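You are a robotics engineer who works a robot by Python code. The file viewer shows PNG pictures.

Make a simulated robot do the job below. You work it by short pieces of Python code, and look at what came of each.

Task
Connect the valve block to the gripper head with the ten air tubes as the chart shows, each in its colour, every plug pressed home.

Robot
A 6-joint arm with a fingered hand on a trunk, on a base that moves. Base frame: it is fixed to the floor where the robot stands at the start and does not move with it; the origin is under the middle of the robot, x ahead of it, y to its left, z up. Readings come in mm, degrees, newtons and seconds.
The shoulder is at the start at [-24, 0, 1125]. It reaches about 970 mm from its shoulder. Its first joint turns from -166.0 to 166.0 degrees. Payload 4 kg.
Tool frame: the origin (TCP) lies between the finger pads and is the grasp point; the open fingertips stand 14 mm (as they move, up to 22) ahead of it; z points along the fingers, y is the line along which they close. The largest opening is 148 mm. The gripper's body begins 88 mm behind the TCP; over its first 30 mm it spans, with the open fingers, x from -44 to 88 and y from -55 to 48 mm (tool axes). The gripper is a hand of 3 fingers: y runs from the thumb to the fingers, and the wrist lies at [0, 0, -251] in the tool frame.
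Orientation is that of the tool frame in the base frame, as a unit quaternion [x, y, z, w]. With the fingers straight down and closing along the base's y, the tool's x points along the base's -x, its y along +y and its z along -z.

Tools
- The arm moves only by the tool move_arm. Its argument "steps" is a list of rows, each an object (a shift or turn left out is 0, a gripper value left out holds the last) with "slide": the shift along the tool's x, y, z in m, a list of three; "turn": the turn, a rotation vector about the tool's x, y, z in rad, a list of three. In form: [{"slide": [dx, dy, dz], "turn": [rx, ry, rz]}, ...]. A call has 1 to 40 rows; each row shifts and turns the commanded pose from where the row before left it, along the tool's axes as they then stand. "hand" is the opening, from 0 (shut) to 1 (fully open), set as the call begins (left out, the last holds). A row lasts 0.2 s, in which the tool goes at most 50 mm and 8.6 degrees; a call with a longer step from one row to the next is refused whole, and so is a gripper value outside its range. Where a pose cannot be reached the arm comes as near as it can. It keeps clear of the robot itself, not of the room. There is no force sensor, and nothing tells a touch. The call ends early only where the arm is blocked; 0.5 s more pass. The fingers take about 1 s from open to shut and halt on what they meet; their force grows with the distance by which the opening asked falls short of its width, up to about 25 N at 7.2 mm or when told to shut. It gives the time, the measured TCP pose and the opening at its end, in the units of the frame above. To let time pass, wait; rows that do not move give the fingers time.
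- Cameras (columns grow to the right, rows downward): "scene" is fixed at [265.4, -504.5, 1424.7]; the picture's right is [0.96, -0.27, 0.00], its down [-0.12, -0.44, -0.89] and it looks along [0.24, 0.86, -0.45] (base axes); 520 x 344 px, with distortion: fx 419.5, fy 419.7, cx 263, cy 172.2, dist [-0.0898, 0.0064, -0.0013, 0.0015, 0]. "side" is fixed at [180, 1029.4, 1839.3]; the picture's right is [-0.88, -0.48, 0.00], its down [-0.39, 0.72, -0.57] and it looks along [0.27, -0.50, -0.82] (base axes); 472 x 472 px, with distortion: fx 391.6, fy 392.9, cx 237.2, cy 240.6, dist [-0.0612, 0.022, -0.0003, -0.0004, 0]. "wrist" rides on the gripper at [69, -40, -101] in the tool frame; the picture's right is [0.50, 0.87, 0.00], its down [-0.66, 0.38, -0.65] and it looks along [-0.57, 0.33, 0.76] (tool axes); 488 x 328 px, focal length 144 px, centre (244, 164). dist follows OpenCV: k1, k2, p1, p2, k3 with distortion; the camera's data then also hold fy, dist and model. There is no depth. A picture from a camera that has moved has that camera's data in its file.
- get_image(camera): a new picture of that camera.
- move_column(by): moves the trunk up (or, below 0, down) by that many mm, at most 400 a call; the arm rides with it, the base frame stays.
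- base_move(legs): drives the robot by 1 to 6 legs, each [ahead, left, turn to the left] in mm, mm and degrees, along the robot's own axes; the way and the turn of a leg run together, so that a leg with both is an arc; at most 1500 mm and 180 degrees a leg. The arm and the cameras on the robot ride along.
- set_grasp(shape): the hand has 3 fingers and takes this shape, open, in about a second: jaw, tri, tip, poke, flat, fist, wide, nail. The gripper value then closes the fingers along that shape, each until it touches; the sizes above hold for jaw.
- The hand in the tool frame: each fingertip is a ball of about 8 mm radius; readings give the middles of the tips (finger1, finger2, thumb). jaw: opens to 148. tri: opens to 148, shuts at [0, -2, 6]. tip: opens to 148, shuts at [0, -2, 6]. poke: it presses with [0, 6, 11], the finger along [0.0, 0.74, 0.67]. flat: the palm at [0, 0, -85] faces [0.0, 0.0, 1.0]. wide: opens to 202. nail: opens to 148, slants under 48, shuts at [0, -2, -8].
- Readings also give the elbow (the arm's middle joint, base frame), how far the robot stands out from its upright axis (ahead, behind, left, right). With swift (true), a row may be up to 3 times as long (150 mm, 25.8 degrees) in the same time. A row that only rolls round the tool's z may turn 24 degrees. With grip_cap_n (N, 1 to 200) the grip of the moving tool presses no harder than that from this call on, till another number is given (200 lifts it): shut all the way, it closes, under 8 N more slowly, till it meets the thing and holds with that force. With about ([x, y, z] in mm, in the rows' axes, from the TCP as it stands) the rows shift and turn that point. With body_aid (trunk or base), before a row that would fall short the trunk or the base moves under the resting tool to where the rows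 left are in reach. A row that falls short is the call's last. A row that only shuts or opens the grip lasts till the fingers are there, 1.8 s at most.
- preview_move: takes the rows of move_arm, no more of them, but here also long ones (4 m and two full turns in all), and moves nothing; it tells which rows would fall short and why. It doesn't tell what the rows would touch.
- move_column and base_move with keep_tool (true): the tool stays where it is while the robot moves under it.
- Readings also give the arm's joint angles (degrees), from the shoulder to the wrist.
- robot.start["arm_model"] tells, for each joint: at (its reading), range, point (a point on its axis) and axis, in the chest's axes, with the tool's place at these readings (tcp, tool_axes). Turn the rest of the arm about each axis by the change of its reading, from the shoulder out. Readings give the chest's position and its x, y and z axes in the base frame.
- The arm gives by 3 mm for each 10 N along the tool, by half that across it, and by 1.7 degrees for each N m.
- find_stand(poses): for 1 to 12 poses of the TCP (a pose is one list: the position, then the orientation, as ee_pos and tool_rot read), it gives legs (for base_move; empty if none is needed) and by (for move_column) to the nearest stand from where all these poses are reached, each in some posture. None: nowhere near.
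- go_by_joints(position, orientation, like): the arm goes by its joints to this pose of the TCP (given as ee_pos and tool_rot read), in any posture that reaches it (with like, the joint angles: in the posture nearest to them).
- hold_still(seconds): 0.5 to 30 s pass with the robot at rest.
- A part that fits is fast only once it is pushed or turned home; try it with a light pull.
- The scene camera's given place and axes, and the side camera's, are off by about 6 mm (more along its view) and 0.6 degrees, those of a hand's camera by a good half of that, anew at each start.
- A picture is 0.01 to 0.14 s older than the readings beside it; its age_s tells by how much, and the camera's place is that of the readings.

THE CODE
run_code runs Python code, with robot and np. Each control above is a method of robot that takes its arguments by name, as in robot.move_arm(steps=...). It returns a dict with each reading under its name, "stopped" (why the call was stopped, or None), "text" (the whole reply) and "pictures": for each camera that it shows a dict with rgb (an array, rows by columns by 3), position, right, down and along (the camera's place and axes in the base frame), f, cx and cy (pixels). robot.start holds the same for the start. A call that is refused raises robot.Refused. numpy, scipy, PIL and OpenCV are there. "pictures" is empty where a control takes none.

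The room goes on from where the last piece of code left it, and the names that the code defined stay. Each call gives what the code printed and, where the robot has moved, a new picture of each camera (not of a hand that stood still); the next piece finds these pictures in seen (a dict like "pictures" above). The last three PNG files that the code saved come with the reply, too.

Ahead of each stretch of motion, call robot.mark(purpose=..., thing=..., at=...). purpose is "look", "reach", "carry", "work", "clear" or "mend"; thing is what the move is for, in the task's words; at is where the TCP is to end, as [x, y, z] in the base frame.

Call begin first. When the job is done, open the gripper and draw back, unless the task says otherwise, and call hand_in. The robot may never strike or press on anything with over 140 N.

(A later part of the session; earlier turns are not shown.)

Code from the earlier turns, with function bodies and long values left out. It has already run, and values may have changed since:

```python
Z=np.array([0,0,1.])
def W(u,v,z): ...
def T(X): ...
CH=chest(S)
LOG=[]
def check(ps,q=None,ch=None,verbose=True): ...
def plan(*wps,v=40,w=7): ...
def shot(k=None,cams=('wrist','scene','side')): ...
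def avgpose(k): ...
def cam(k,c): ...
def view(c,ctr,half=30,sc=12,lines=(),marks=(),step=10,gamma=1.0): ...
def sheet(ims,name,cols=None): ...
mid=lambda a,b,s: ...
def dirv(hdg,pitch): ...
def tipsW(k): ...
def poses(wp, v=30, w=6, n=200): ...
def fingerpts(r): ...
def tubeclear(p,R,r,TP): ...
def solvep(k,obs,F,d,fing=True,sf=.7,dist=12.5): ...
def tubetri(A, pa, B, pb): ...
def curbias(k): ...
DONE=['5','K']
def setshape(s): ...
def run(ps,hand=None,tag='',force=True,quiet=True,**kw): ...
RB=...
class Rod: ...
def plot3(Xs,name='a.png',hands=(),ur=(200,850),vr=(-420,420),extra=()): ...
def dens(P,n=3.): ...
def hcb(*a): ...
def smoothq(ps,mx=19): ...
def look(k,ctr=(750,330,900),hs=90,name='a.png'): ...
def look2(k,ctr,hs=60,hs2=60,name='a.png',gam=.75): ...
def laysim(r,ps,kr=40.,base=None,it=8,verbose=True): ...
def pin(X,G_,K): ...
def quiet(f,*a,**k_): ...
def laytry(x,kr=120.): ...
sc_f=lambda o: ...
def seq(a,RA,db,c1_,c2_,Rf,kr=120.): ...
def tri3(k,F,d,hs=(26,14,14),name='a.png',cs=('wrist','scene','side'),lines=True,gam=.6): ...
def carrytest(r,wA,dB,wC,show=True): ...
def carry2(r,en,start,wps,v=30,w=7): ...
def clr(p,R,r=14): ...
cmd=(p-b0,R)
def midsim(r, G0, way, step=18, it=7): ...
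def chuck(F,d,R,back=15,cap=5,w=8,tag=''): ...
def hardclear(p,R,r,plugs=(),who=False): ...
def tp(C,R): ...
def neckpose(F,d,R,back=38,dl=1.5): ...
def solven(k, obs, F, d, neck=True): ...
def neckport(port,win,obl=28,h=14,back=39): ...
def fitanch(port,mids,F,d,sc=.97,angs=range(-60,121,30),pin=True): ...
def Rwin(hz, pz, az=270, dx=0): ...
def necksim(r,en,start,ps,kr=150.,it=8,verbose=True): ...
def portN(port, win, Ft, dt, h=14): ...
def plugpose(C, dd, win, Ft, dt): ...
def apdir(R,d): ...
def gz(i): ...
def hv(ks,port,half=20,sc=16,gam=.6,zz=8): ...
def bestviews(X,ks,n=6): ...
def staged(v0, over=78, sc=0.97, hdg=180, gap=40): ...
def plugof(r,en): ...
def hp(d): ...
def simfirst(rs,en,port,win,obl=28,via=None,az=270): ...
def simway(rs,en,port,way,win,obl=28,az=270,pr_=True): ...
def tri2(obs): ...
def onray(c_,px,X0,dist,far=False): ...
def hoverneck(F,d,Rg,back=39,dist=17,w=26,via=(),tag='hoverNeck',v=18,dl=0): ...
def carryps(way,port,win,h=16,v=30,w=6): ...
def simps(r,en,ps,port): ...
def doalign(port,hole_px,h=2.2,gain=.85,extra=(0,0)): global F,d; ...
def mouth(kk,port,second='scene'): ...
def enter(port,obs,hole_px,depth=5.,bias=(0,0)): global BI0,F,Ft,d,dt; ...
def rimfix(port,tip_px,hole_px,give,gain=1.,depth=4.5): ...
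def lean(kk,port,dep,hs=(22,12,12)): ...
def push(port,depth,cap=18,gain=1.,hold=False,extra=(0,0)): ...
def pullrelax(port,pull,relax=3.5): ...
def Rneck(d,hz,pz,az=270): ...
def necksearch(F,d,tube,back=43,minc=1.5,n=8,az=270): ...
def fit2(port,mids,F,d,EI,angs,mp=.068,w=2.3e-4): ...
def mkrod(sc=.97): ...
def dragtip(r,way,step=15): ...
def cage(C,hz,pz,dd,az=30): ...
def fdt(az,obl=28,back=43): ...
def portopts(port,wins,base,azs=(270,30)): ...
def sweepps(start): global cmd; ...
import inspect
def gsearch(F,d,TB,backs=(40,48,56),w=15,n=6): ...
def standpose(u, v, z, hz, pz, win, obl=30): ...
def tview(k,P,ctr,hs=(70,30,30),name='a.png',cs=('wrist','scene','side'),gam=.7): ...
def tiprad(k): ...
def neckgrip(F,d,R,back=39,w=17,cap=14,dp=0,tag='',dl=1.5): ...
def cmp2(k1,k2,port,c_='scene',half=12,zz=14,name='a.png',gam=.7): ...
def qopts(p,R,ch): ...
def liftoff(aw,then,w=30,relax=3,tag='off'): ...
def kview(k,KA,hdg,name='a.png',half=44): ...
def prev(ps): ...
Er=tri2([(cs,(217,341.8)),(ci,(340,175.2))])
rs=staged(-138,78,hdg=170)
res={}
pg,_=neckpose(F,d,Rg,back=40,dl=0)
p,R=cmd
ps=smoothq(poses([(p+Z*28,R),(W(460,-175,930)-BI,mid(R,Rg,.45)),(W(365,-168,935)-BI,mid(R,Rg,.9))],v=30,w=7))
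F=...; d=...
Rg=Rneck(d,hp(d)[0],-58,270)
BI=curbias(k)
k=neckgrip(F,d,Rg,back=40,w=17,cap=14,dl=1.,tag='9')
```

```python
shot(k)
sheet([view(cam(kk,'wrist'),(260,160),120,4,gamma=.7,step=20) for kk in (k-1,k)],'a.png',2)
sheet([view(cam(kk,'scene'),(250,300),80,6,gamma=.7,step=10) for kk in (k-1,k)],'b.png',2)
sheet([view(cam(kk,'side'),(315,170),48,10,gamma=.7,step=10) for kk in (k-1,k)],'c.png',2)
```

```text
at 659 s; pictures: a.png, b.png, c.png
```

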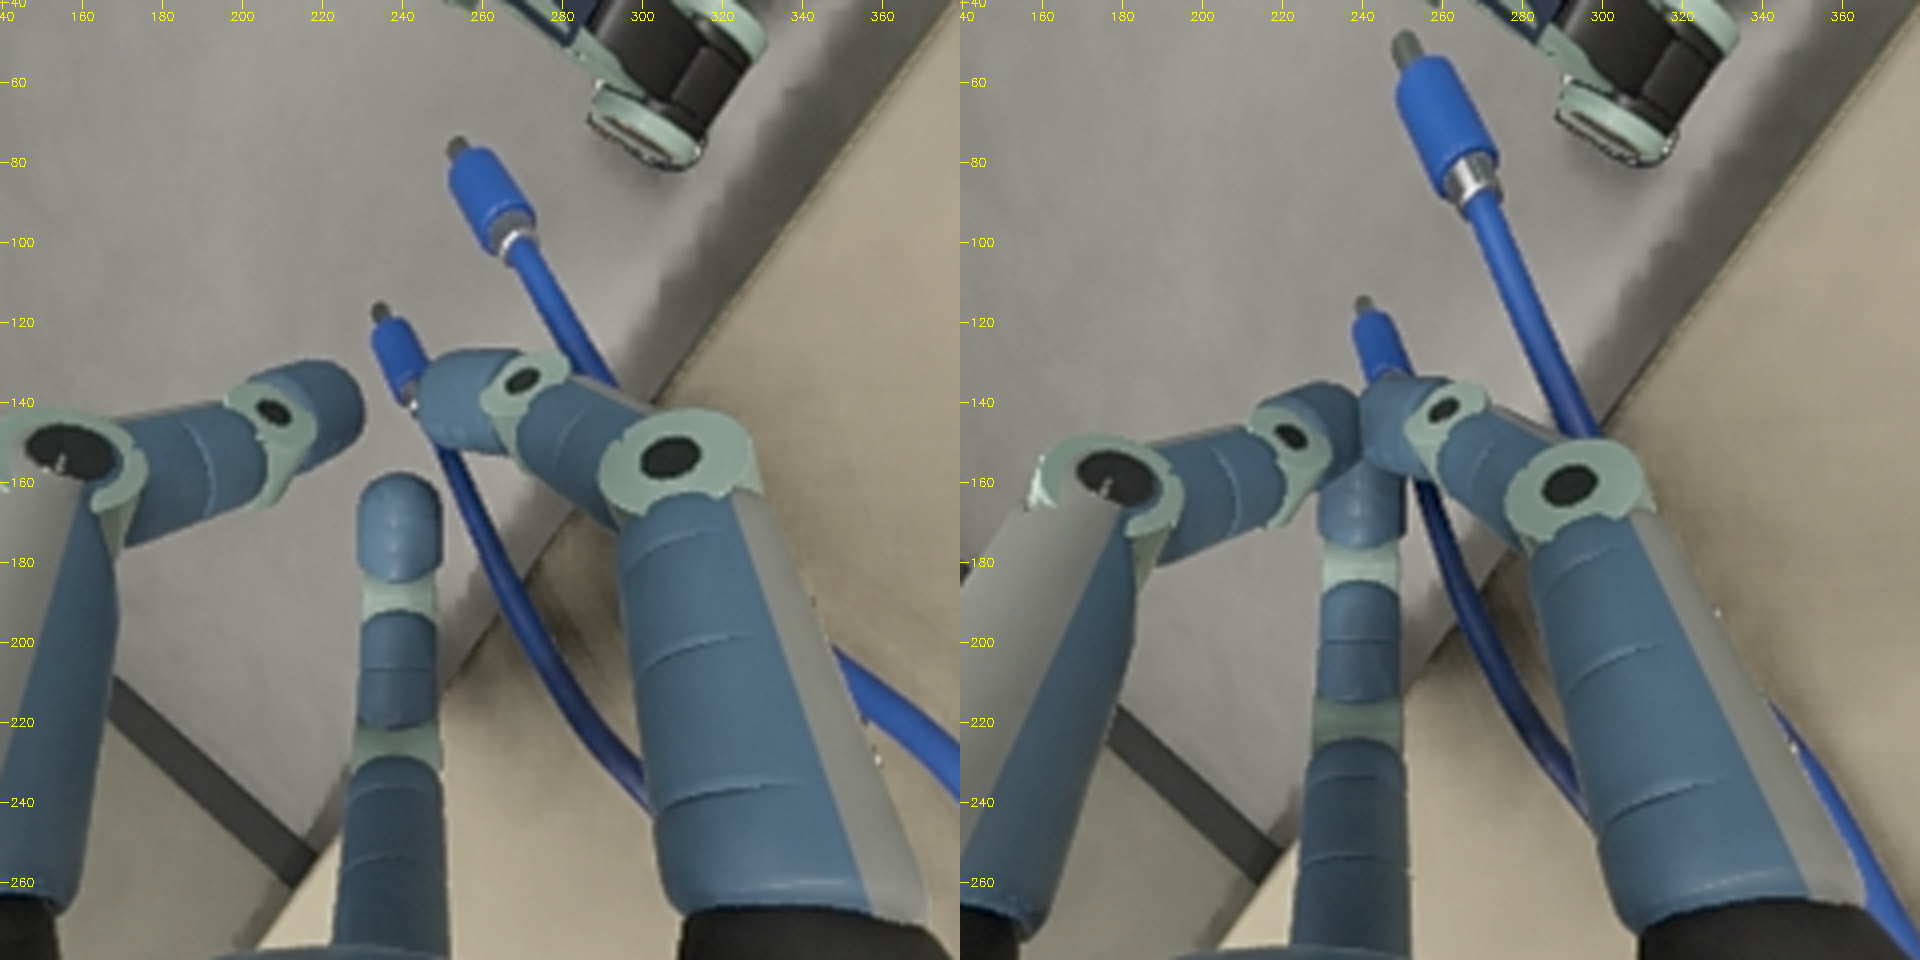

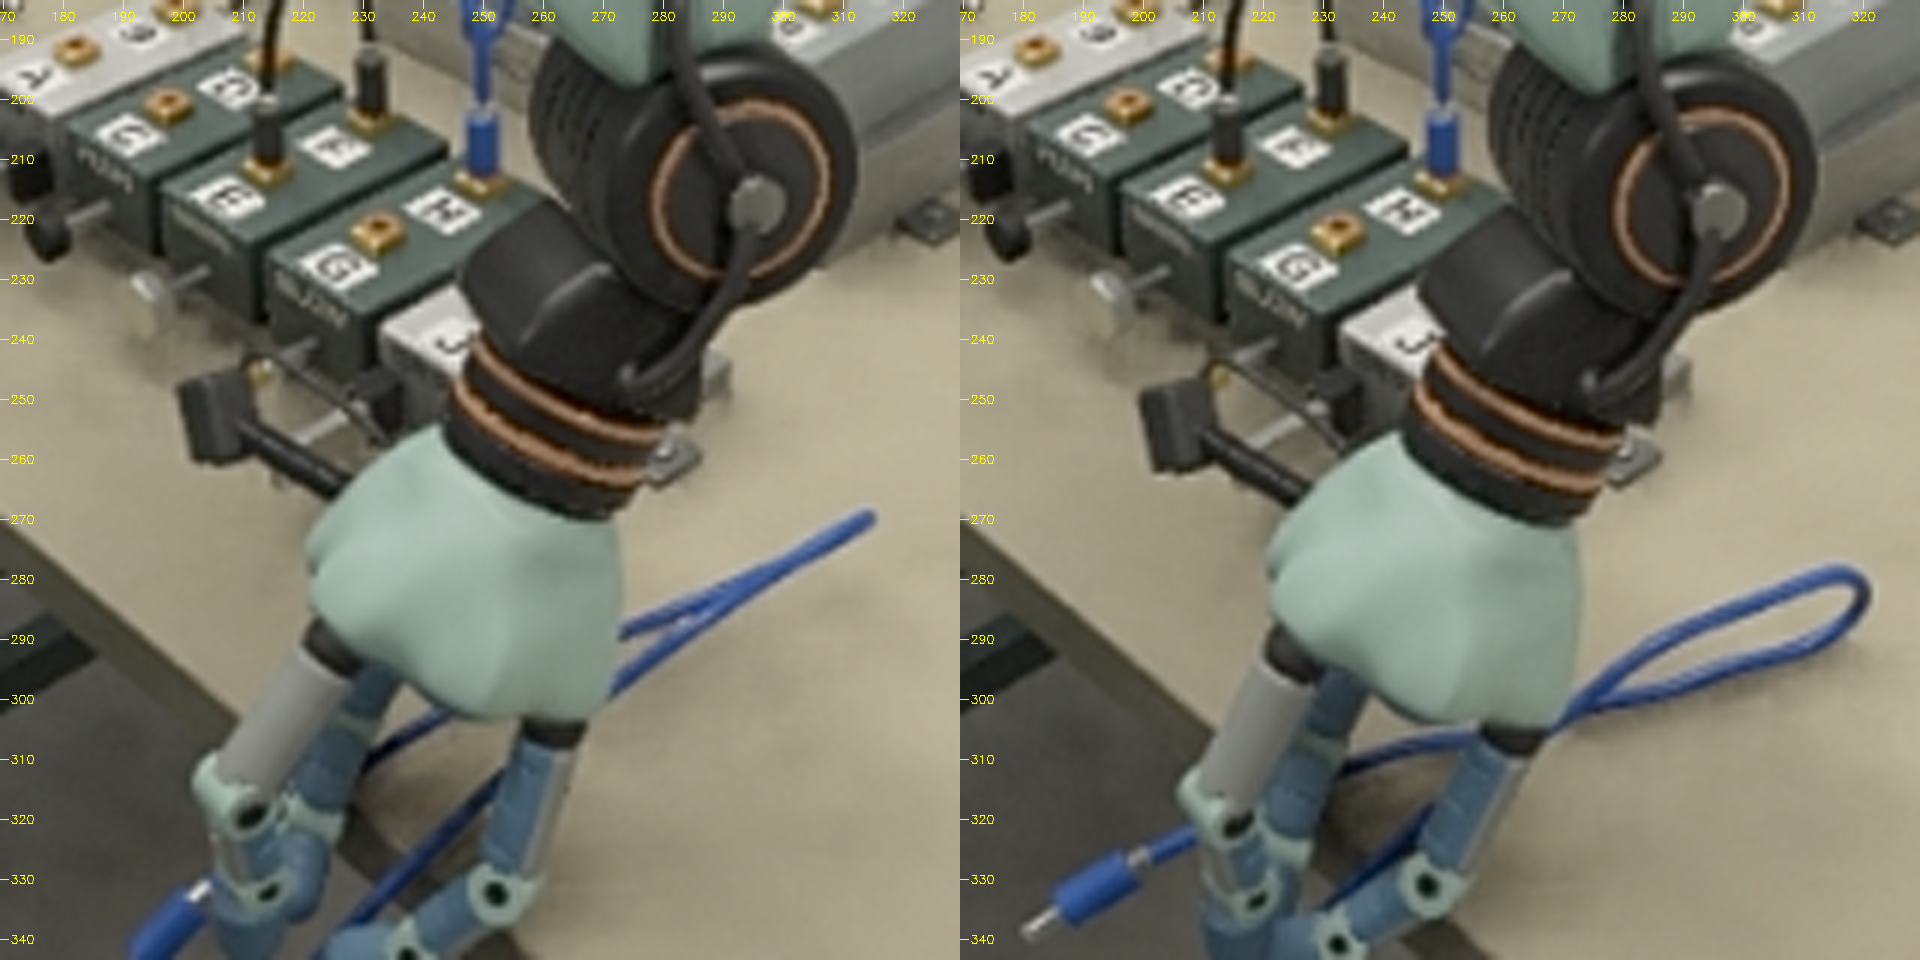

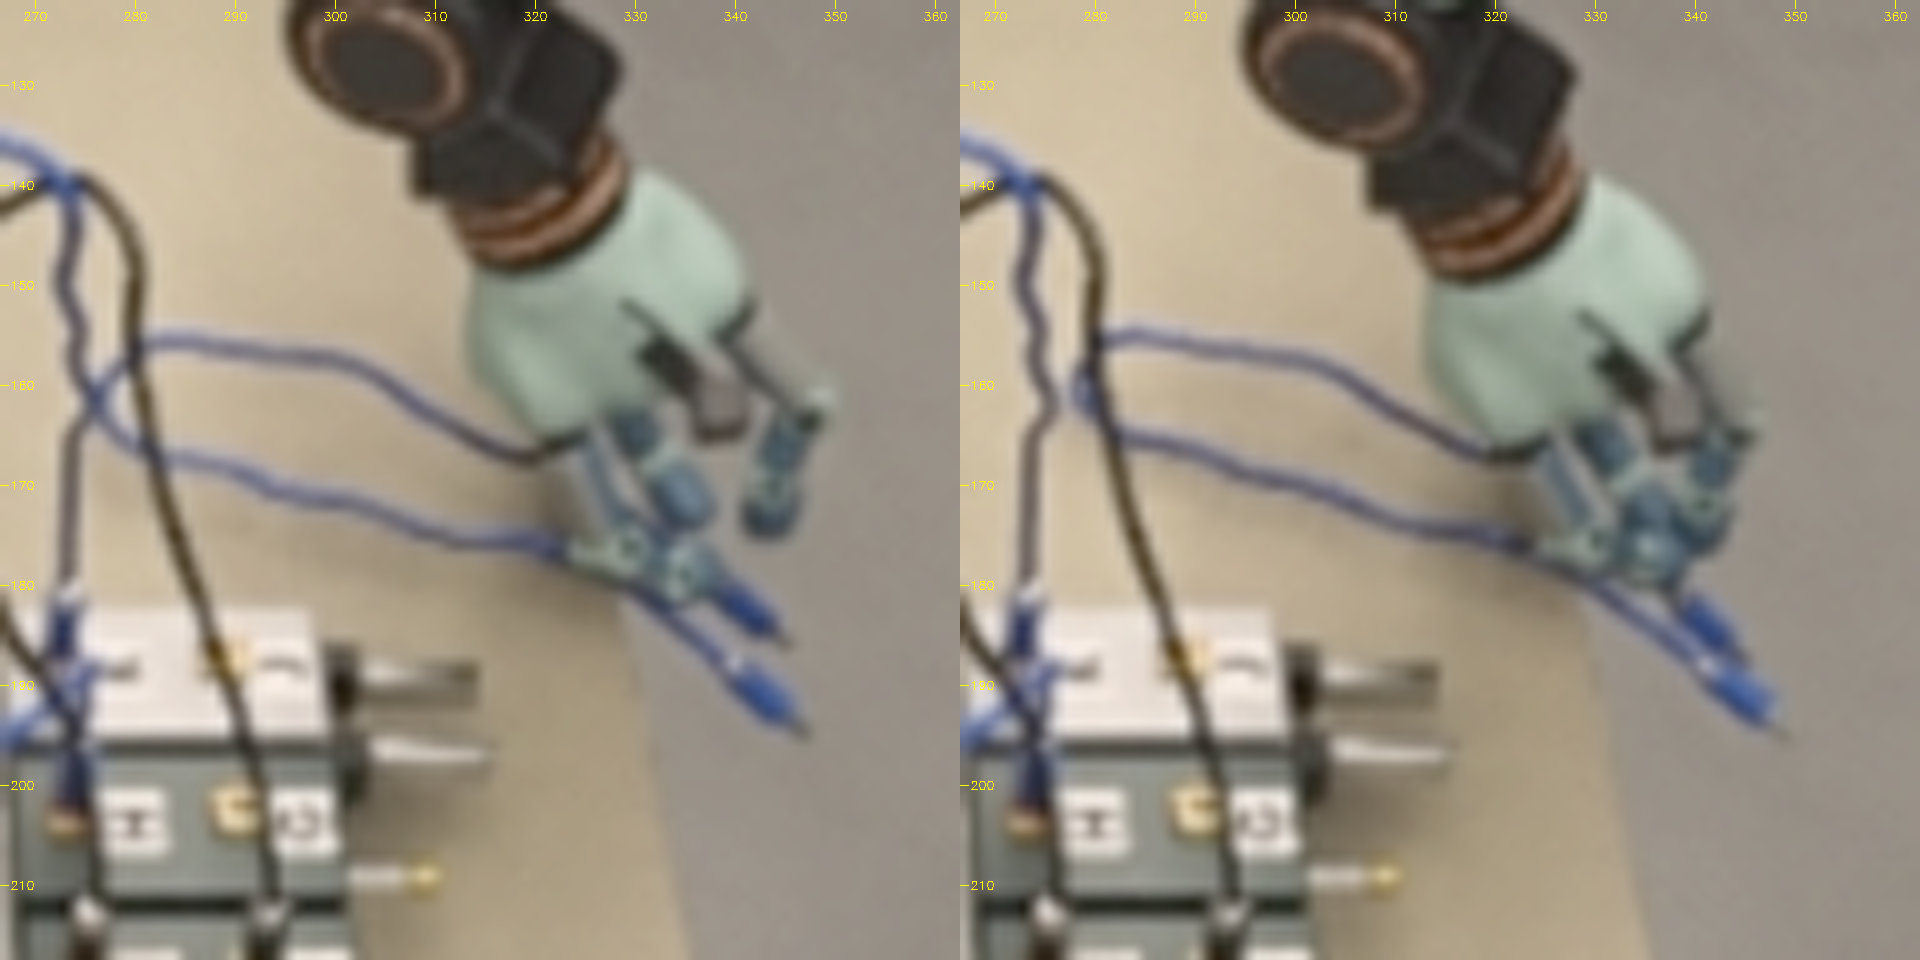

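```python
cw,cs,ci=cam(k,'wrist'),cam(k,'scene'),cam(k,'side')
FL,dL=solvep(k,[('wrist','tip',(251,50.5)),('wrist','front',(256.5,61)),('wrist','rear',(266,81)),('wrist','end',(269.7,89)),('scene','tip',(181,339.3)),('scene','front',(187.3,334.7)),('scene','rear',(198,328)),('scene','end',(201,326)),('side','tip',(349.3,195.5)),('side','front',(346.8,192.8)),('side','rear',(342,189))],W(265,-95,840),dirv(160,-20),fing=False); print('L',T(FL).round(1),hp(dL))
FR,dR=solvep(k,[('wrist','tip',(240.4,116)),('wrist','front',(242.5,122)),('wrist','rear',(247,135.5),1.),('side','tip',(345.2,188.3),.6),('side','front',(343,185.8)),('side','rear',(339.3,181.8))],W(275,-135,815),dirv(160,-40),fing=False); print('R',T(FR).round(1),hp(dR))
Kk=tri2([(cs,(320.5,282)),(ci,(278.3,160))])
tl=tubetri(ci,[(336,184.5),(330,180),(323,176),(312,174),(300,170),(290,167),(282,165)],cs,[(201,326),(210,322),(232,311),(250,306),(268,303),(275,297),(285,288),(300,283),(316,278.5)])
tr=tubetri(ci,[(319,167),(311,163),(303,158),(292,156),(283,155)],cs,[(232,333),(245,322),(268,304),(280,300),(295,296),(312,291),(319,286)])
tr2=tubetri(cw,[(256,160),(260,178),(267,196),(277,215),(288,233),(296,244)],ci,[(338,180),(330,173),(319,167),(311,163),(303,158)])
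print(T(tipsW(k)).round(1))
H=fingerpts(7); p_,R_=avgpose(k); print(T(p_+H[[0,3,6,9,12],:3]@R_.T).round())
```

```text
res [ 1.1  0.6  0.2  1.1  1.1  3.3  0.   0.7 -2.5 -0.2 -2.7  1.  -2.1 -1.5 -1.7 -2.   1.5  0.6  0.6  1.2 -0.2  0.4]
L [267.4 -84.6 821. ] (155, -29)
res [ 0.  -0.4 -0.   0.4 -0.3 -0.3 -0.2 -0.4 -0.1  0.1 -0.3  0.3]
R [ 267.2 -141.3  797.4] (170, -45)
[ 504.9 -199.3  870.9] [[-0.8, 0.4], [-0.4, -0.3]]
(336, 184.5) [ 307. -107.  842.] 0.1
(330, 180) [ 328. -118.  852.] 0.3
(323, 176) [ 352. -131.  859.] 0.3
(312, 174) [ 388. -145.  855.] 0.1
(300, 170) [ 430. -158.  862.] 0.2
(290, 167) [ 465. -166.  868.] 0.0
(282, 165) [ 492. -176.  868.] 0.0
(319, 167) [ 363. -167.  866.] 0.2
(311, 163) [ 392. -175.  878.] 0.1
(303, 158) [ 419. -193.  884.] 0.1
(292, 156) [ 456. -207.  881.] 0.3
(283, 155) [ 487. -211.  882.] 0.3
(256, 160) [ 310. -146.  843.] 0.0
(260, 178) [ 322. -156.  848.] 0.1
(267, 196) [ 335. -166.  848.] 0.1
(277, 215) [ 350. -170.  855.] 0.0
(288, 233) [ 362. -171.  863.] 0.0
(296, 244) [ 369. -170.  868.] 0.1
[[ 297.1 -143.1  839.1]
 [ 296.5 -154.9  838.9]
 [ 288.2 -148.5  844.4]]
[[ 298. -143.  841.]
 [ 306. -139.  847.]
 [ 314. -134.  852.]
 [ 329. -126.  861.]
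 [ 343. -117.  870.]]
at 659 s; pictures: none, as the robot has not moved
```

```python
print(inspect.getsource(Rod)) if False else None
for over in (78,86,92,98,104):
    r=staged(-140,over,hdg=165); X=r.X()
    for _ in range(10): r.relax(8)
    X2=r.X(); out=[]
    for seg in (X2[:14],X2[::-1][:14]):
        i=np.argmax(seg[:,0]>335); t=seg[i]-seg[i-1]; out.append(round(np.degrees(np.arcsin(t[2]/np.linalg.norm(t)))))
    print(over,'kink',X2[14].round(),'moved',np.linalg.norm(X2[14]-X[14]).round(1),'edge angle',out,[(T(plugof(r,e)[0]).round(),hp(plugof(r,e)[1])[1]) for e in (0,1)])
```

```text
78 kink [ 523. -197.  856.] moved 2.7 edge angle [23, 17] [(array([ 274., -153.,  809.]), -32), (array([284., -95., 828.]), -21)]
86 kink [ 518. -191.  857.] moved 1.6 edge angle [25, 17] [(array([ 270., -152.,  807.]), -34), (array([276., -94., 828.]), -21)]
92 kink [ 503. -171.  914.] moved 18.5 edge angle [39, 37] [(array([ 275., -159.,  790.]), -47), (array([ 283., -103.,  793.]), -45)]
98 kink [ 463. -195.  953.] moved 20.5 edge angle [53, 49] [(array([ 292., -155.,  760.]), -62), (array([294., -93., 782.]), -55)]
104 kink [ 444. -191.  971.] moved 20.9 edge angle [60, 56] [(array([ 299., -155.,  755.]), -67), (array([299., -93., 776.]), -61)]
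at 659 s; pictures: none, as the robot has not moved
```

```python
p,R=cmd; BI=curbias(k); print(T(BI).round(1))
mv=W(14,-6,7)
print([hardclear(p+BI+mv*t,R,7,DONE,True) for t in (0,.5,1)])
robot.mark(purpose='mend',thing='draw the blue tube back from the edge',at=list(map(float,p+BI+mv)))
k=run(plan((p+mv,R),v=4),tag='stroke9a'); shot(k); print(T(tipsW(k)).round(1))
def v3(k1,k2):
    sheet([view(cam(kk,'wrist'),(280,140),120,4,gamma=.7,step=20) for kk in (k1,k2)],'a.png',2)
    sheet([view(cam(kk,'scene'),(250,300),80,6,gamma=.7,step=10) for kk in (k1,k2)],'b.png',2)
    sheet([view(cam(kk,'side'),(315,170),48,10,gamma=.7,step=10) for kk in (k1,k2)],'c.png',2)
v3(k-1,k)
```

```text
[ 6.  -0.4 -5. ]
[(1.9, 'table', 'f0.9'), (1.6, 'table', 'f0.8'), (1.2, 'table', 'f0.6')]
t=661.1 stop: None TCP(uvz) [ 311.11 -155.89  856.4 ] err(uvz) [ 5.63 -0.87 -3.62] rot [-0.08 -0.17 -0.24] w 0.0 [[6.1, 3.6, 8.3], [-4.8, 4.0, 7.4], [-0.1, -5.4, 7.6]] q [ 40.  35. 121. -16.  47. -19.]
[[ 310.6 -149.8  847. ]
 [ 309.7 -160.7  847.5]
 [ 302.4 -154.8  852.4]]
at 661 s; pictures: scene, wrist, side, a.png, b.png, c.png
```

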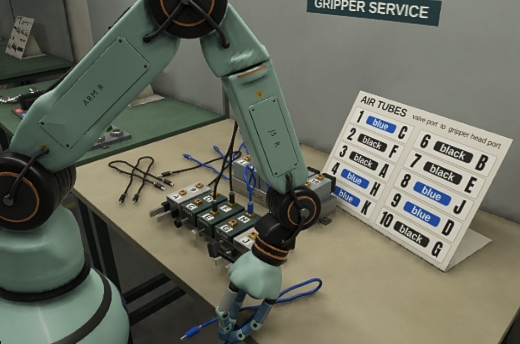

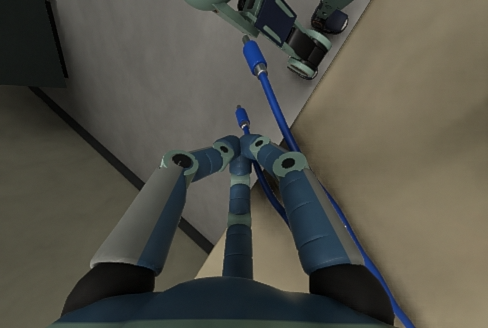

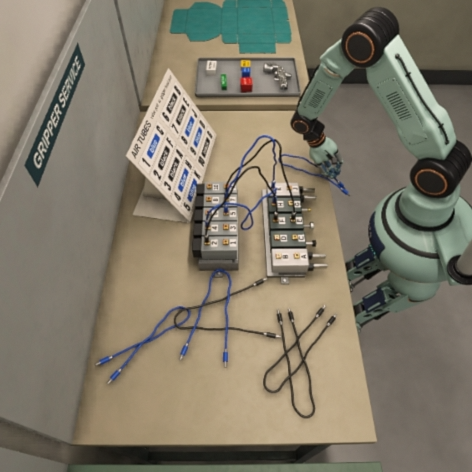

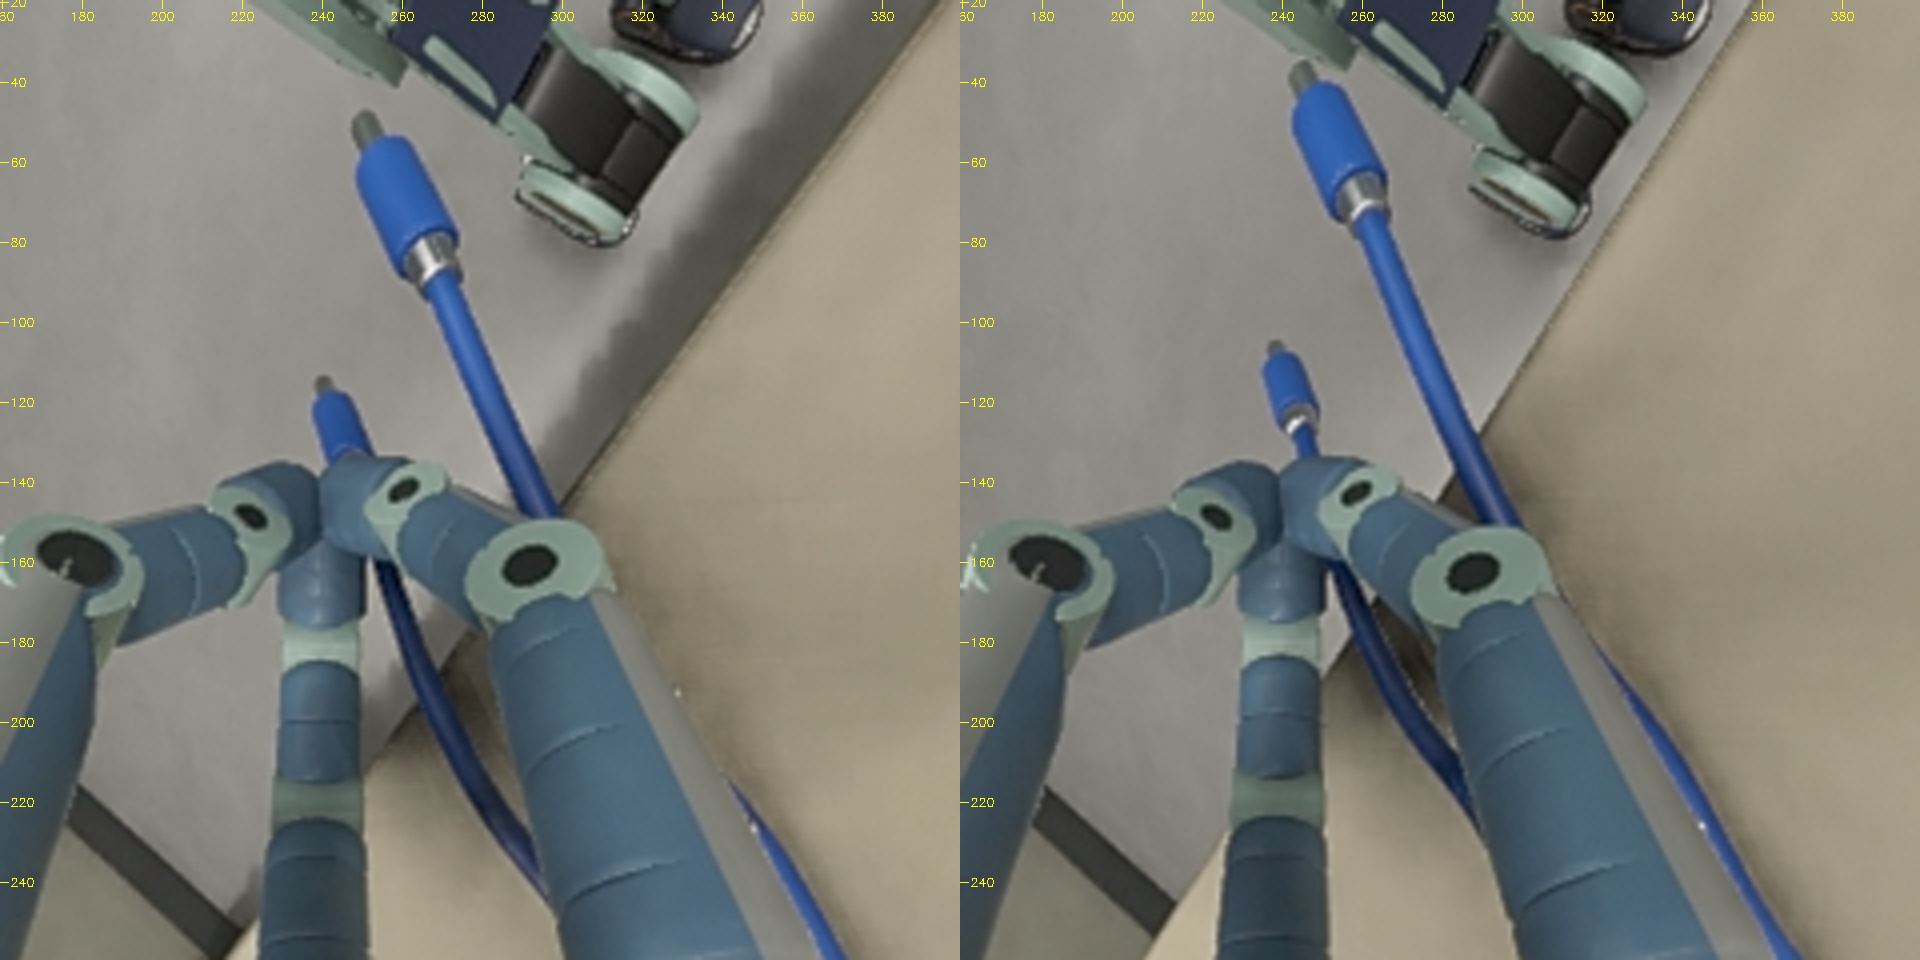

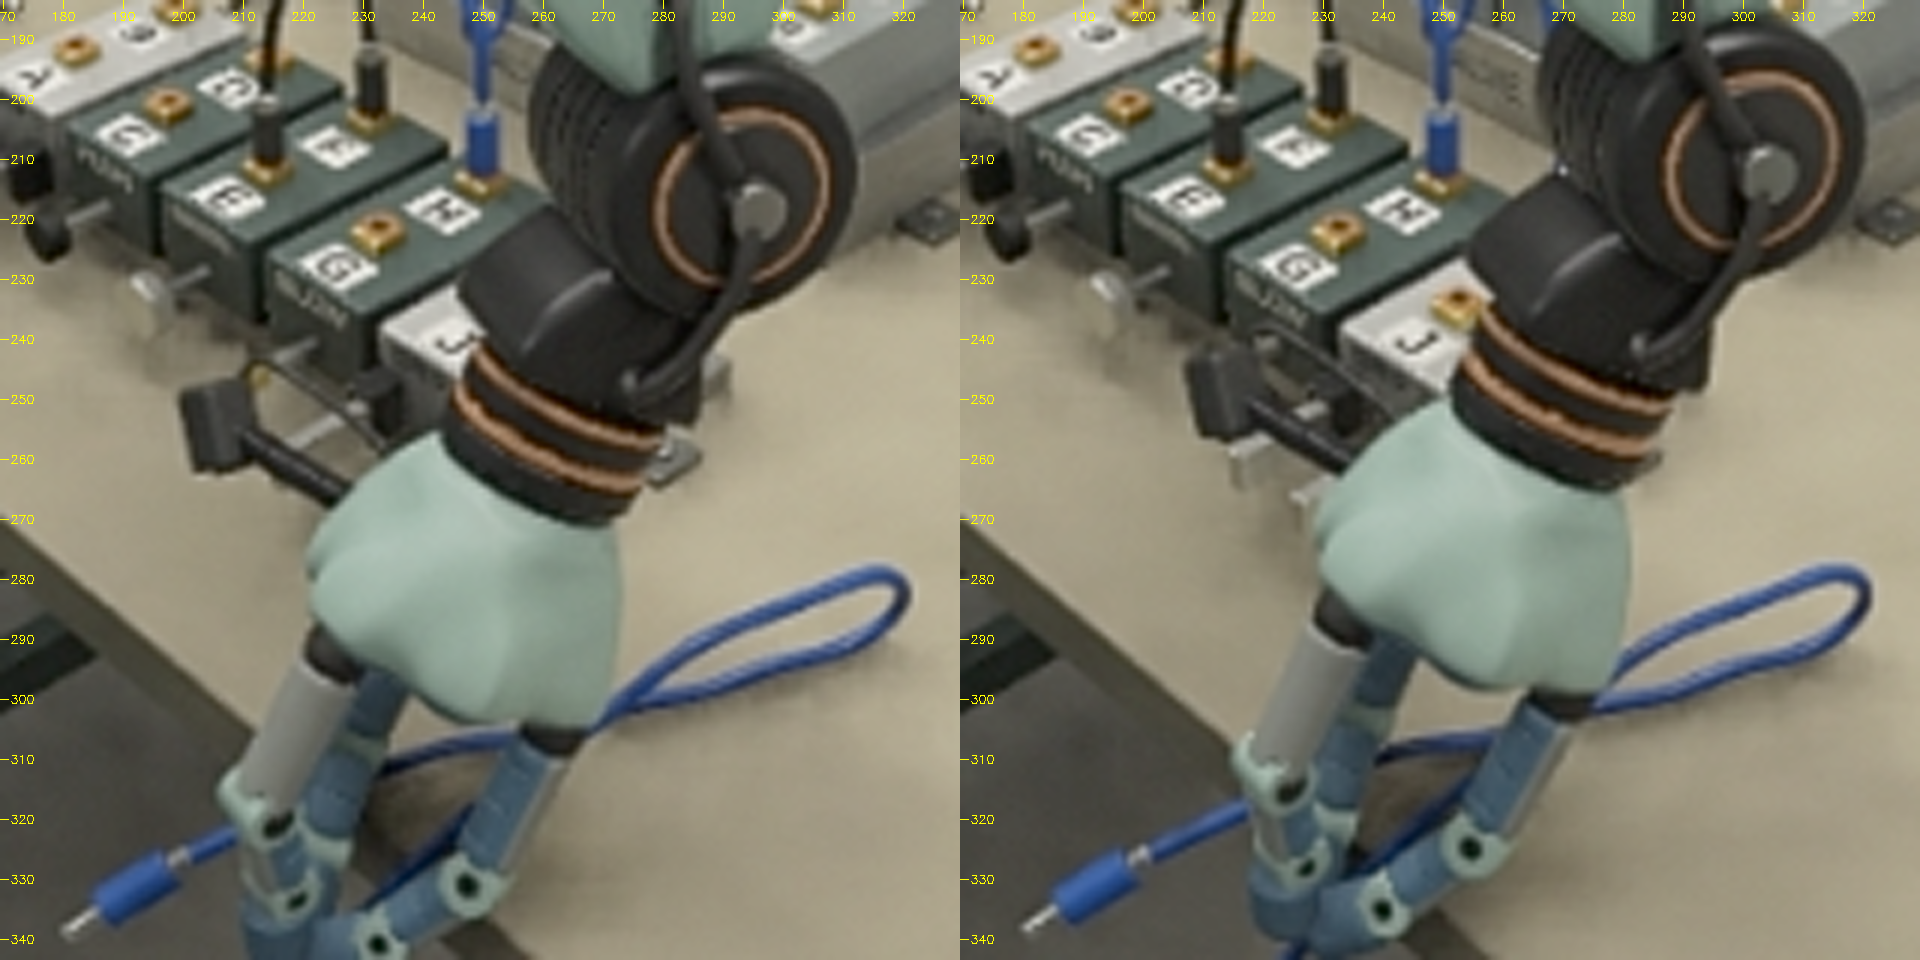

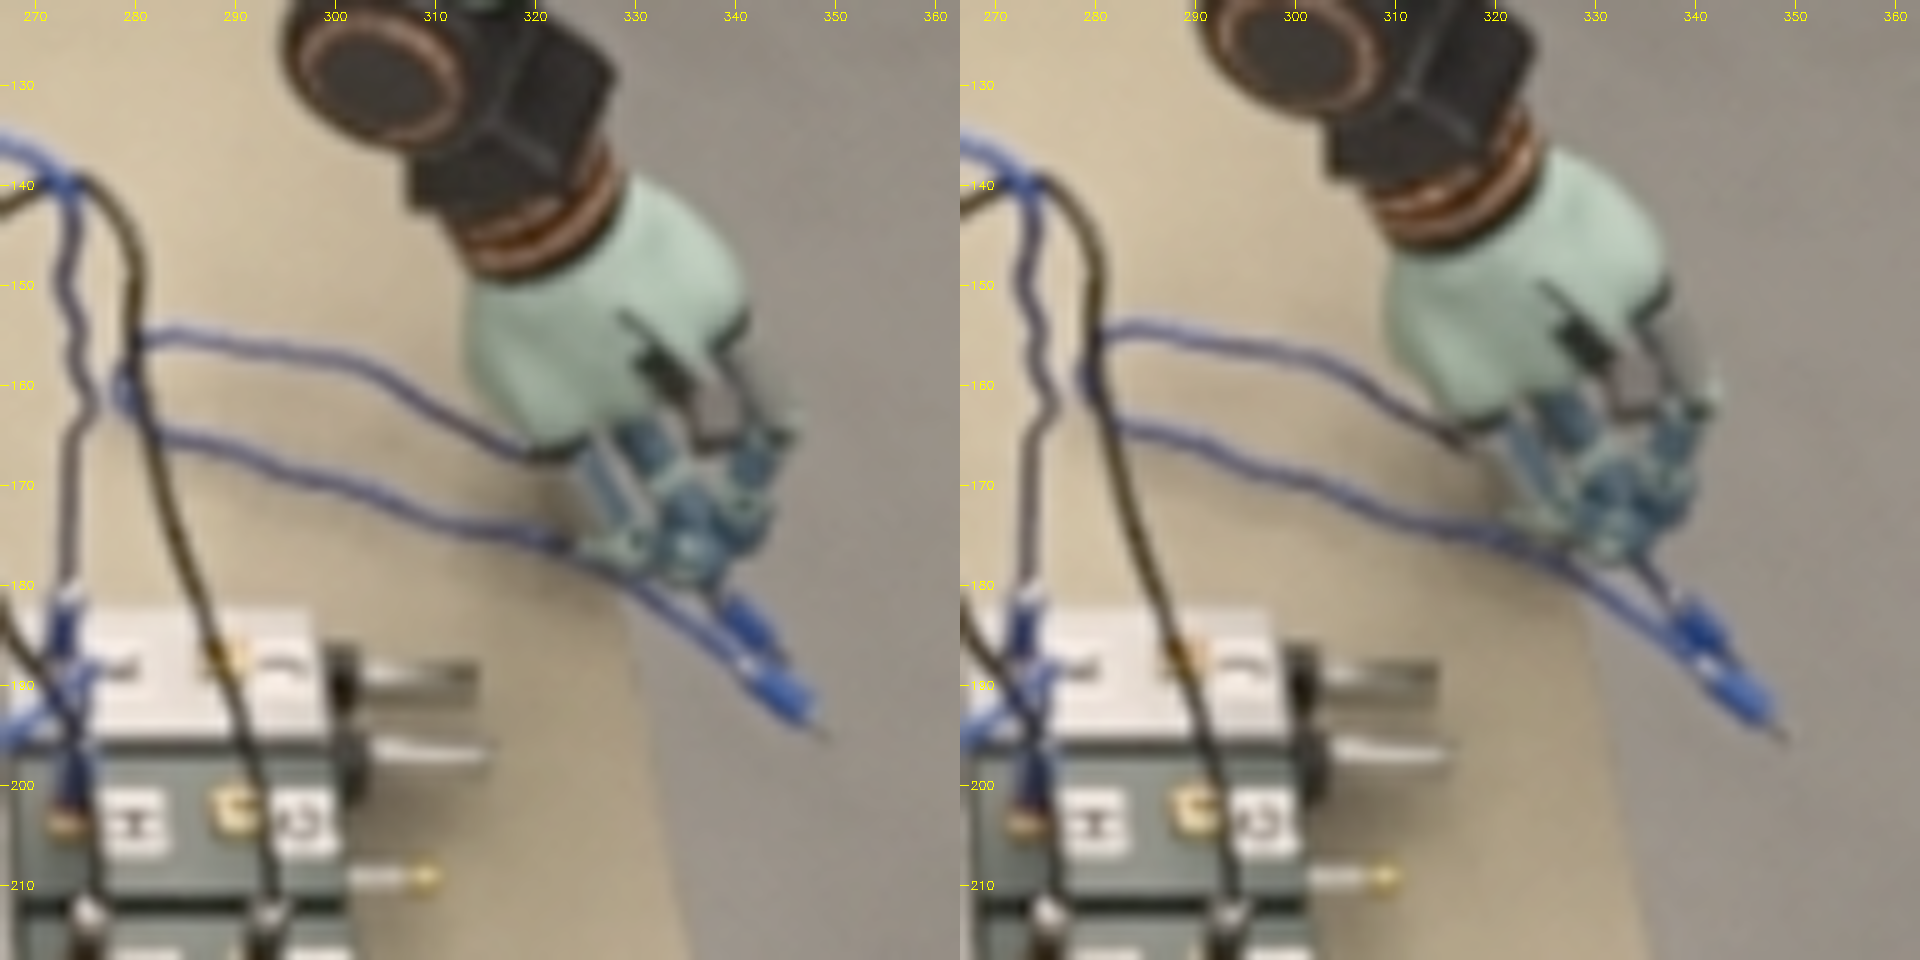

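```python
FR,dR=solvep(k,[((k-1,'wrist'),'tip',(240.4,116)),((k-1,'wrist'),'front',(242.5,122)),('wrist','tip',(238.4,106.7)),('wrist','front',(240.3,111.5)),('wrist','rear',(243.8,121.8)),('wrist','end',(245,125.3)),('side','tip',(345.2,188.3),.6),('side','front',(342.8,185.8)),('side','rear',(339.3,181.8))],FR,dR,fing=False); print('R',T(FR).round(1),hp(dR))
cw,cs,ci=cam(k,'wrist'),cam(k,'scene'),cam(k,'side')
tl=tubetri(cw,[(263,77),(270,93),(278,112),(286,132),(294,149)],cs,[(201,326),(210,321.7),(218,317.5),(232,311),(250,306),(268,303)])
tr2=tubetri(cw,[(246,132),(255,163),(260,178),(267,194),(276,207),(287,222)],cam(k-1,'wrist'),[(247,135),(256,160),(260,178),(267,196),(277,215),(288,233),(296,244)])
LL=dens(np.vstack([FL+14*dL,FL-31*dL,tl,W(352,-131,857),W(388,-145,857)]),3)
def gs(F,d,others,back=40,w=17,n=10,obr=(24,42),hs=range(-60,61,15),pzs=range(-50,-91,-5),dazs=(-20,-10,0,10,20)):
    h_,p_=hp(d); res=[]
    for dh in hs:
        for pz in pzs:
            for daz in dazs:
                R=Rneck(d,h_+dh,pz,270+daz); ob=np.degrees(np.arccos(d@R[:,2]))
                if not obr[0]<=ob<=obr[1]: continue
                p,_=neckpose(F,d,R,back=back,dl=1); c=hardclear(p,R,8+w/2,DONE,True); t=tubeclear(p,R,8+w/2,others) if others is not None else 99
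                res.append((round(min(c[0],t,12),1),-abs(daz),c[0],round(t,1),round(ob),(h_+dh)%360,pz,270+daz,c[1:]))
    res.sort(reverse=True)
    for x in res[:n]: print('  ',x)
gs(FR,dR,LL)
```

```text
res [ 1.3  1.2  1.7  1.3 -1.8 -1.5 -1.5 -0.6 -0.4 -0.  -0.1 -0.1 -0.5  0.1 -0.1  0.9 -0.7  1.4]
R [ 267.1 -142.3  794.2] (172, -45)
(263, 77) [294. -98. 836.] 0.1
(270, 93) [ 306. -105.  841.] 0.1
(278, 112) [ 320. -113.  847.] 0.2
(286, 132) [ 333. -120.  853.] 0.1
(294, 149) [ 344. -126.  858.] 0.0
(246, 132) [ 322. -117.  899.] 0.1
(255, 163) [ 320. -171.  826.] 0.1
(260, 178) [ 330. -213.  781.] 0.7
(267, 194) [ 351. -229.  781.] 1.1
(276, 207) [ 368. -218.  807.] 0.0
(287, 222) [ 380. -199.  838.] 0.1
   (np.float64(-0.4), -20, 5.1, np.float64(-0.4), 38, 112, -70, 250, ('table', 'f0.9'))
   (-0.4, -20, -0.4, np.float64(2.3), 38, 112, -65, 250, ('table', 'f1.13'))
   (-1.1, -10, -1.1, np.float64(-0.1), 41, 112, -80, 280, ('table', 'f1.11'))
   (np.float64(-1.4), -10, 4.0, np.float64(-1.4), 39, 112, -75, 260, ('table', 'f1.12'))
   (-1.9, -10, -1.9, np.float64(1.4), 38, 112, -70, 260, ('table', 'f1.12'))
   (np.float64(-1.9), -20, -0.8, np.float64(-1.9), 42, 127, -85, 290, ('table', 'f1.10'))
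   (np.float64(-2.2), -10, -2.0, np.float64(-2.2), 39, 127, -80, 280, ('table', 'f1.11'))
   (np.float64(-2.4), 0, 4.4, np.float64(-2.4), 41, 112, -80, 270, ('table', 'f1.12'))
   (-2.4, 0, -2.4, np.float64(0.7), 39, 112, -75, 270, ('table', 'f1.12'))
   (np.float64(-2.8), -20, 2.5, np.float64(-2.8), 39, 112, -75, 250, ('table', 'f0.9'))
at 661 s; pictures: none, as the robot has not moved
```

```python
FL,dL=solvep(k,[((k-1,'wrist'),'tip',(251,50.5)),((k-1,'wrist'),'front',(256.5,61)),((k-1,'wrist'),'rear',(266,81)),('wrist','tip',(245,38)),('wrist','front',(250,48)),('wrist','rear',(258.5,66)),('wrist','end',(261.5,73)),('scene','tip',(181,339.3),.6),('scene','front',(187.3,334.7),.6),('scene','rear',(198,328),.6),('side','tip',(349.3,195.5)),('side','front',(346.8,192.8)),('side','rear',(342,189))],FL,dL,fing=False); print('L',T(FL).round(1),hp(dL))
RLg=dens(np.vstack([FR+14*dR,FR-31*dR,W(312,-152,838),W(335,-163,853),W(363,-169,866),W(392,-175,878),W(419,-193,884)]),3)
def gs(F,d,others,back=40,w=17,n=10,obr=(24,42),hs=range(-60,61,15),pzs=range(-50,-91,-5),dazs=(-20,-10,0,10,20),top=12):
    h_,p_=hp(d); res=[]
    for dh in hs:
        for pz in pzs:
            for daz in dazs:
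                R=Rneck(d,h_+dh,pz,270+daz); ob=np.degrees(np.arccos(d@R[:,2]))
                if not obr[0]<=ob<=obr[1]: continue
                p,_=neckpose(F,d,R,back=back,dl=1); c=hardclear(p,R,8+w/2,DONE,True); t=float(tubeclear(p,R,8+w/2,others)) if others is not None else 99
                res.append((round(min(c[0],t,top),1),-abs(daz),c[0],round(t,1),round(ob),(h_+dh)%360,pz,270+daz,c[1:]))
    res.sort(reverse=True)
    for x in res[:n]: print('  ',x)
gs(FL,dL,RLg,pzs=range(-40,-91,-5),n=16,top=6)
```

```text
res [ 0.3  0.4 -0.8  0.5 -0.2  2.2  0.9  0.2 -0.1 -0.8  0.5  0.6  0.2 -1.5 -1.3 -0.4 -1.5  0.  -1.4 -1.4  1.6  0.3  0.7  0.9  0.1  0. ]
L [267.2 -84.6 821.7] (155, -30)
   (5.8, -10, 5.8, 8.0, 41, 140, -70, 280, ('table', 'f0.6'))
   (5.6, -20, 5.6, 10.6, 40, 155, -70, 290, ('table', 'f0.7'))
   (3.3, -20, 3.3, 7.7, 41, 140, -70, 290, ('table', 'f1.9'))
   (2.7, -10, 3.9, 2.7, 37, 140, -65, 280, ('table', 'f1.10'))
   (2.5, -20, 2.5, 6.3, 35, 155, -65, 290, ('table', 'f1.9'))
   (2.4, -10, 2.4, 4.6, 40, 125, -65, 260, ('table', 'f0.6'))
   (2.0, 0, 2.0, 9.5, 41, 140, -70, 270, ('table', 'f0.6'))
   (1.9, 0, 6.2, 1.9, 40, 125, -65, 270, ('table', 'f0.6'))
   (1.6, -20, 1.6, 14.4, 41, 170, -70, 290, ('table', 'f0.7'))
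   (1.4, 0, 1.4, 5.1, 37, 140, -65, 270, ('table', 'f0.7'))
   (1.4, -10, 1.4, 11.2, 40, 155, -70, 280, ('table', 'f0.7'))
   (0.5, -10, 1.9, 0.5, 40, 125, -65, 280, ('table', 'f1.11'))
   (-0.6, 0, 1.0, -0.6, 32, 140, -60, 270, ('table', 'f0.7'))
   (-0.6, -10, -0.6, 7.7, 35, 155, -65, 280, ('table', 'f0.7'))
   (-0.6, -20, -0.6, 2.8, 36, 125, -60, 250, ('table', 'f0.6'))
   (-1.0, -20, -1.0, 8.3, 40, 125, -65, 250, ('table', 'f0.6'))
at 661 s; pictures: none, as the robot has not moved
```

```python
print([(np.array(a).tolist(),np.array(b).tolist()) for a,b in RB])
for i,(a,b) in enumerate(RB):
    if b[2]<851 and b[2]>849: RB[i][0][2]=500
print([(np.array(a).tolist(),np.array(b).tolist()) for a,b in RB][:3])
rs=staged(-140,86,hdg=162); print([(T(plugof(rs,e)[0]).round(),hp(plugof(rs,e)[1])) for e in (0,1)])
res={}
for nm,way,win in (('a',[(300,-100,885,155,-40,335),(390,-200,1040,140,-70,310),(480,-290,1150,90,-88,270),(610,-190,1140,0,-90,235),(676,-50,1050,0,-90,218)],215),
                   ('b',[(300,-100,885,155,-40,335),(390,-160,1060,140,-70,300),(480,-220,1180,90,-88,250),(610,-150,1150,0,-90,220),(676,-50,1050,0,-90,212)],210),
                   ('c',[(300,-100,885,155,-40,335),(400,-220,1040,140,-70,310),(520,-320,1140,90,-88,280),(630,-200,1130,0,-90,250),(678,-50,1050,0,-90,235)],232)):
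    print(nm,end=' '); res[nm]=simway(rs,1,'9',way,win)
plot3([res[x][0].X() for x in res],ur=(200,950)); plot3(res['a'][1][::6],'b.png',ur=(200,950))
```

```text
[([448, -60, 800], [551, 256, 906]), ([458, -70, 800], [573, 258, 862]), ([650, -43, 800], [773, 237, 941]), ([405, -50, 800], [450, 245, 888]), ([335, -500, 818], [1040.0, 690.0, 850.3])]
Traceback (most recent call last):
  File "code489", line 3, in <module>
    if b[2]<851 and b[2]>849: RB[i][0][2]=500
                              ~~~~~~~~^^^
TypeError: 'tuple' object does not support item assignment
at 661 s; pictures: none, as the robot has not moved
```

```python
RB[4]=((335,-500,500),(1040.,690.,850.3))
rs=staged(-140,86,hdg=162); print([(T(plugof(rs,e)[0]).round(),hp(plugof(rs,e)[1])) for e in (0,1)])
res={}
for nm,way,win in (('a',[(300,-100,885,155,-40,335),(390,-200,1040,140,-70,310),(480,-290,1150,90,-88,270),(610,-190,1140,0,-90,235),(676,-50,1050,0,-90,218)],215),
                   ('b',[(300,-100,885,155,-40,335),(390,-160,1060,140,-70,300),(480,-220,1180,90,-88,250),(610,-150,1150,0,-90,220),(676,-50,1050,0,-90,212)],210),
                   ('c',[(300,-100,885,155,-40,335),(400,-220,1040,140,-70,310),(520,-320,1140,90,-88,280),(630,-200,1130,0,-90,250),(678,-50,1050,0,-90,235)],232)):
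    print(nm,end=' '); res[nm]=simway(rs,1,'9',way,win)
plot3([res[x][0].X() for x in res],ur=(200,950)); plot3(res['a'][1][::6],'b.png',ur=(200,950))
```

```text
[(array([ 269., -149.,  808.]), (163, -33)), (array([279., -91., 828.]), (160, -21))]
a end 1 win 215 other plug [ 512. -190.  859.] (259, -24) kink [ 486.    6. 1021.] 
   track [(258, -144, 801), (274, -129, 789), (288, -117, 786), (293, -115, 785), (303, -140, 777), (315, -283, 786), (331, -327, 839), (396, -351, 854), (438, -306, 854), (477, -253, 854), (499, -219, 854), (503, -213, 853), (505, -210, 853), (506, -208, 853), (507, -206, 853)]
b end 1 win 210 other plug [ 511. -123.  861.] (256, -32) kink [ 507.   78. 1030.] 
   track [(258, -144, 801), (273, -130, 789), (288, -121, 783), (295, -121, 779), (305, -134, 771), (317, -249, 803), (387, -297, 854), (400, -289, 875), (439, -226, 867), (490, -157, 856), (503, -140, 854), (504, -139, 853), (505, -139, 853), (505, -138, 853)]
c end 1 win 232 other plug [ 533. -216.  858.] (265, -22) kink [ 485.  -12. 1009.] 
   track [(258, -144, 801), (274, -129, 789), (287, -116, 787), (292, -113, 787), (301, -130, 782), (309, -272, 773), (332, -351, 818), (408, -373, 854), (442, -358, 854), (480, -317, 854), (508, -275, 854), (518, -257, 853), (522, -250, 853), (524, -245, 853), (525, -243, 853)]
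at 661 s; pictures: a.png, b.png
```

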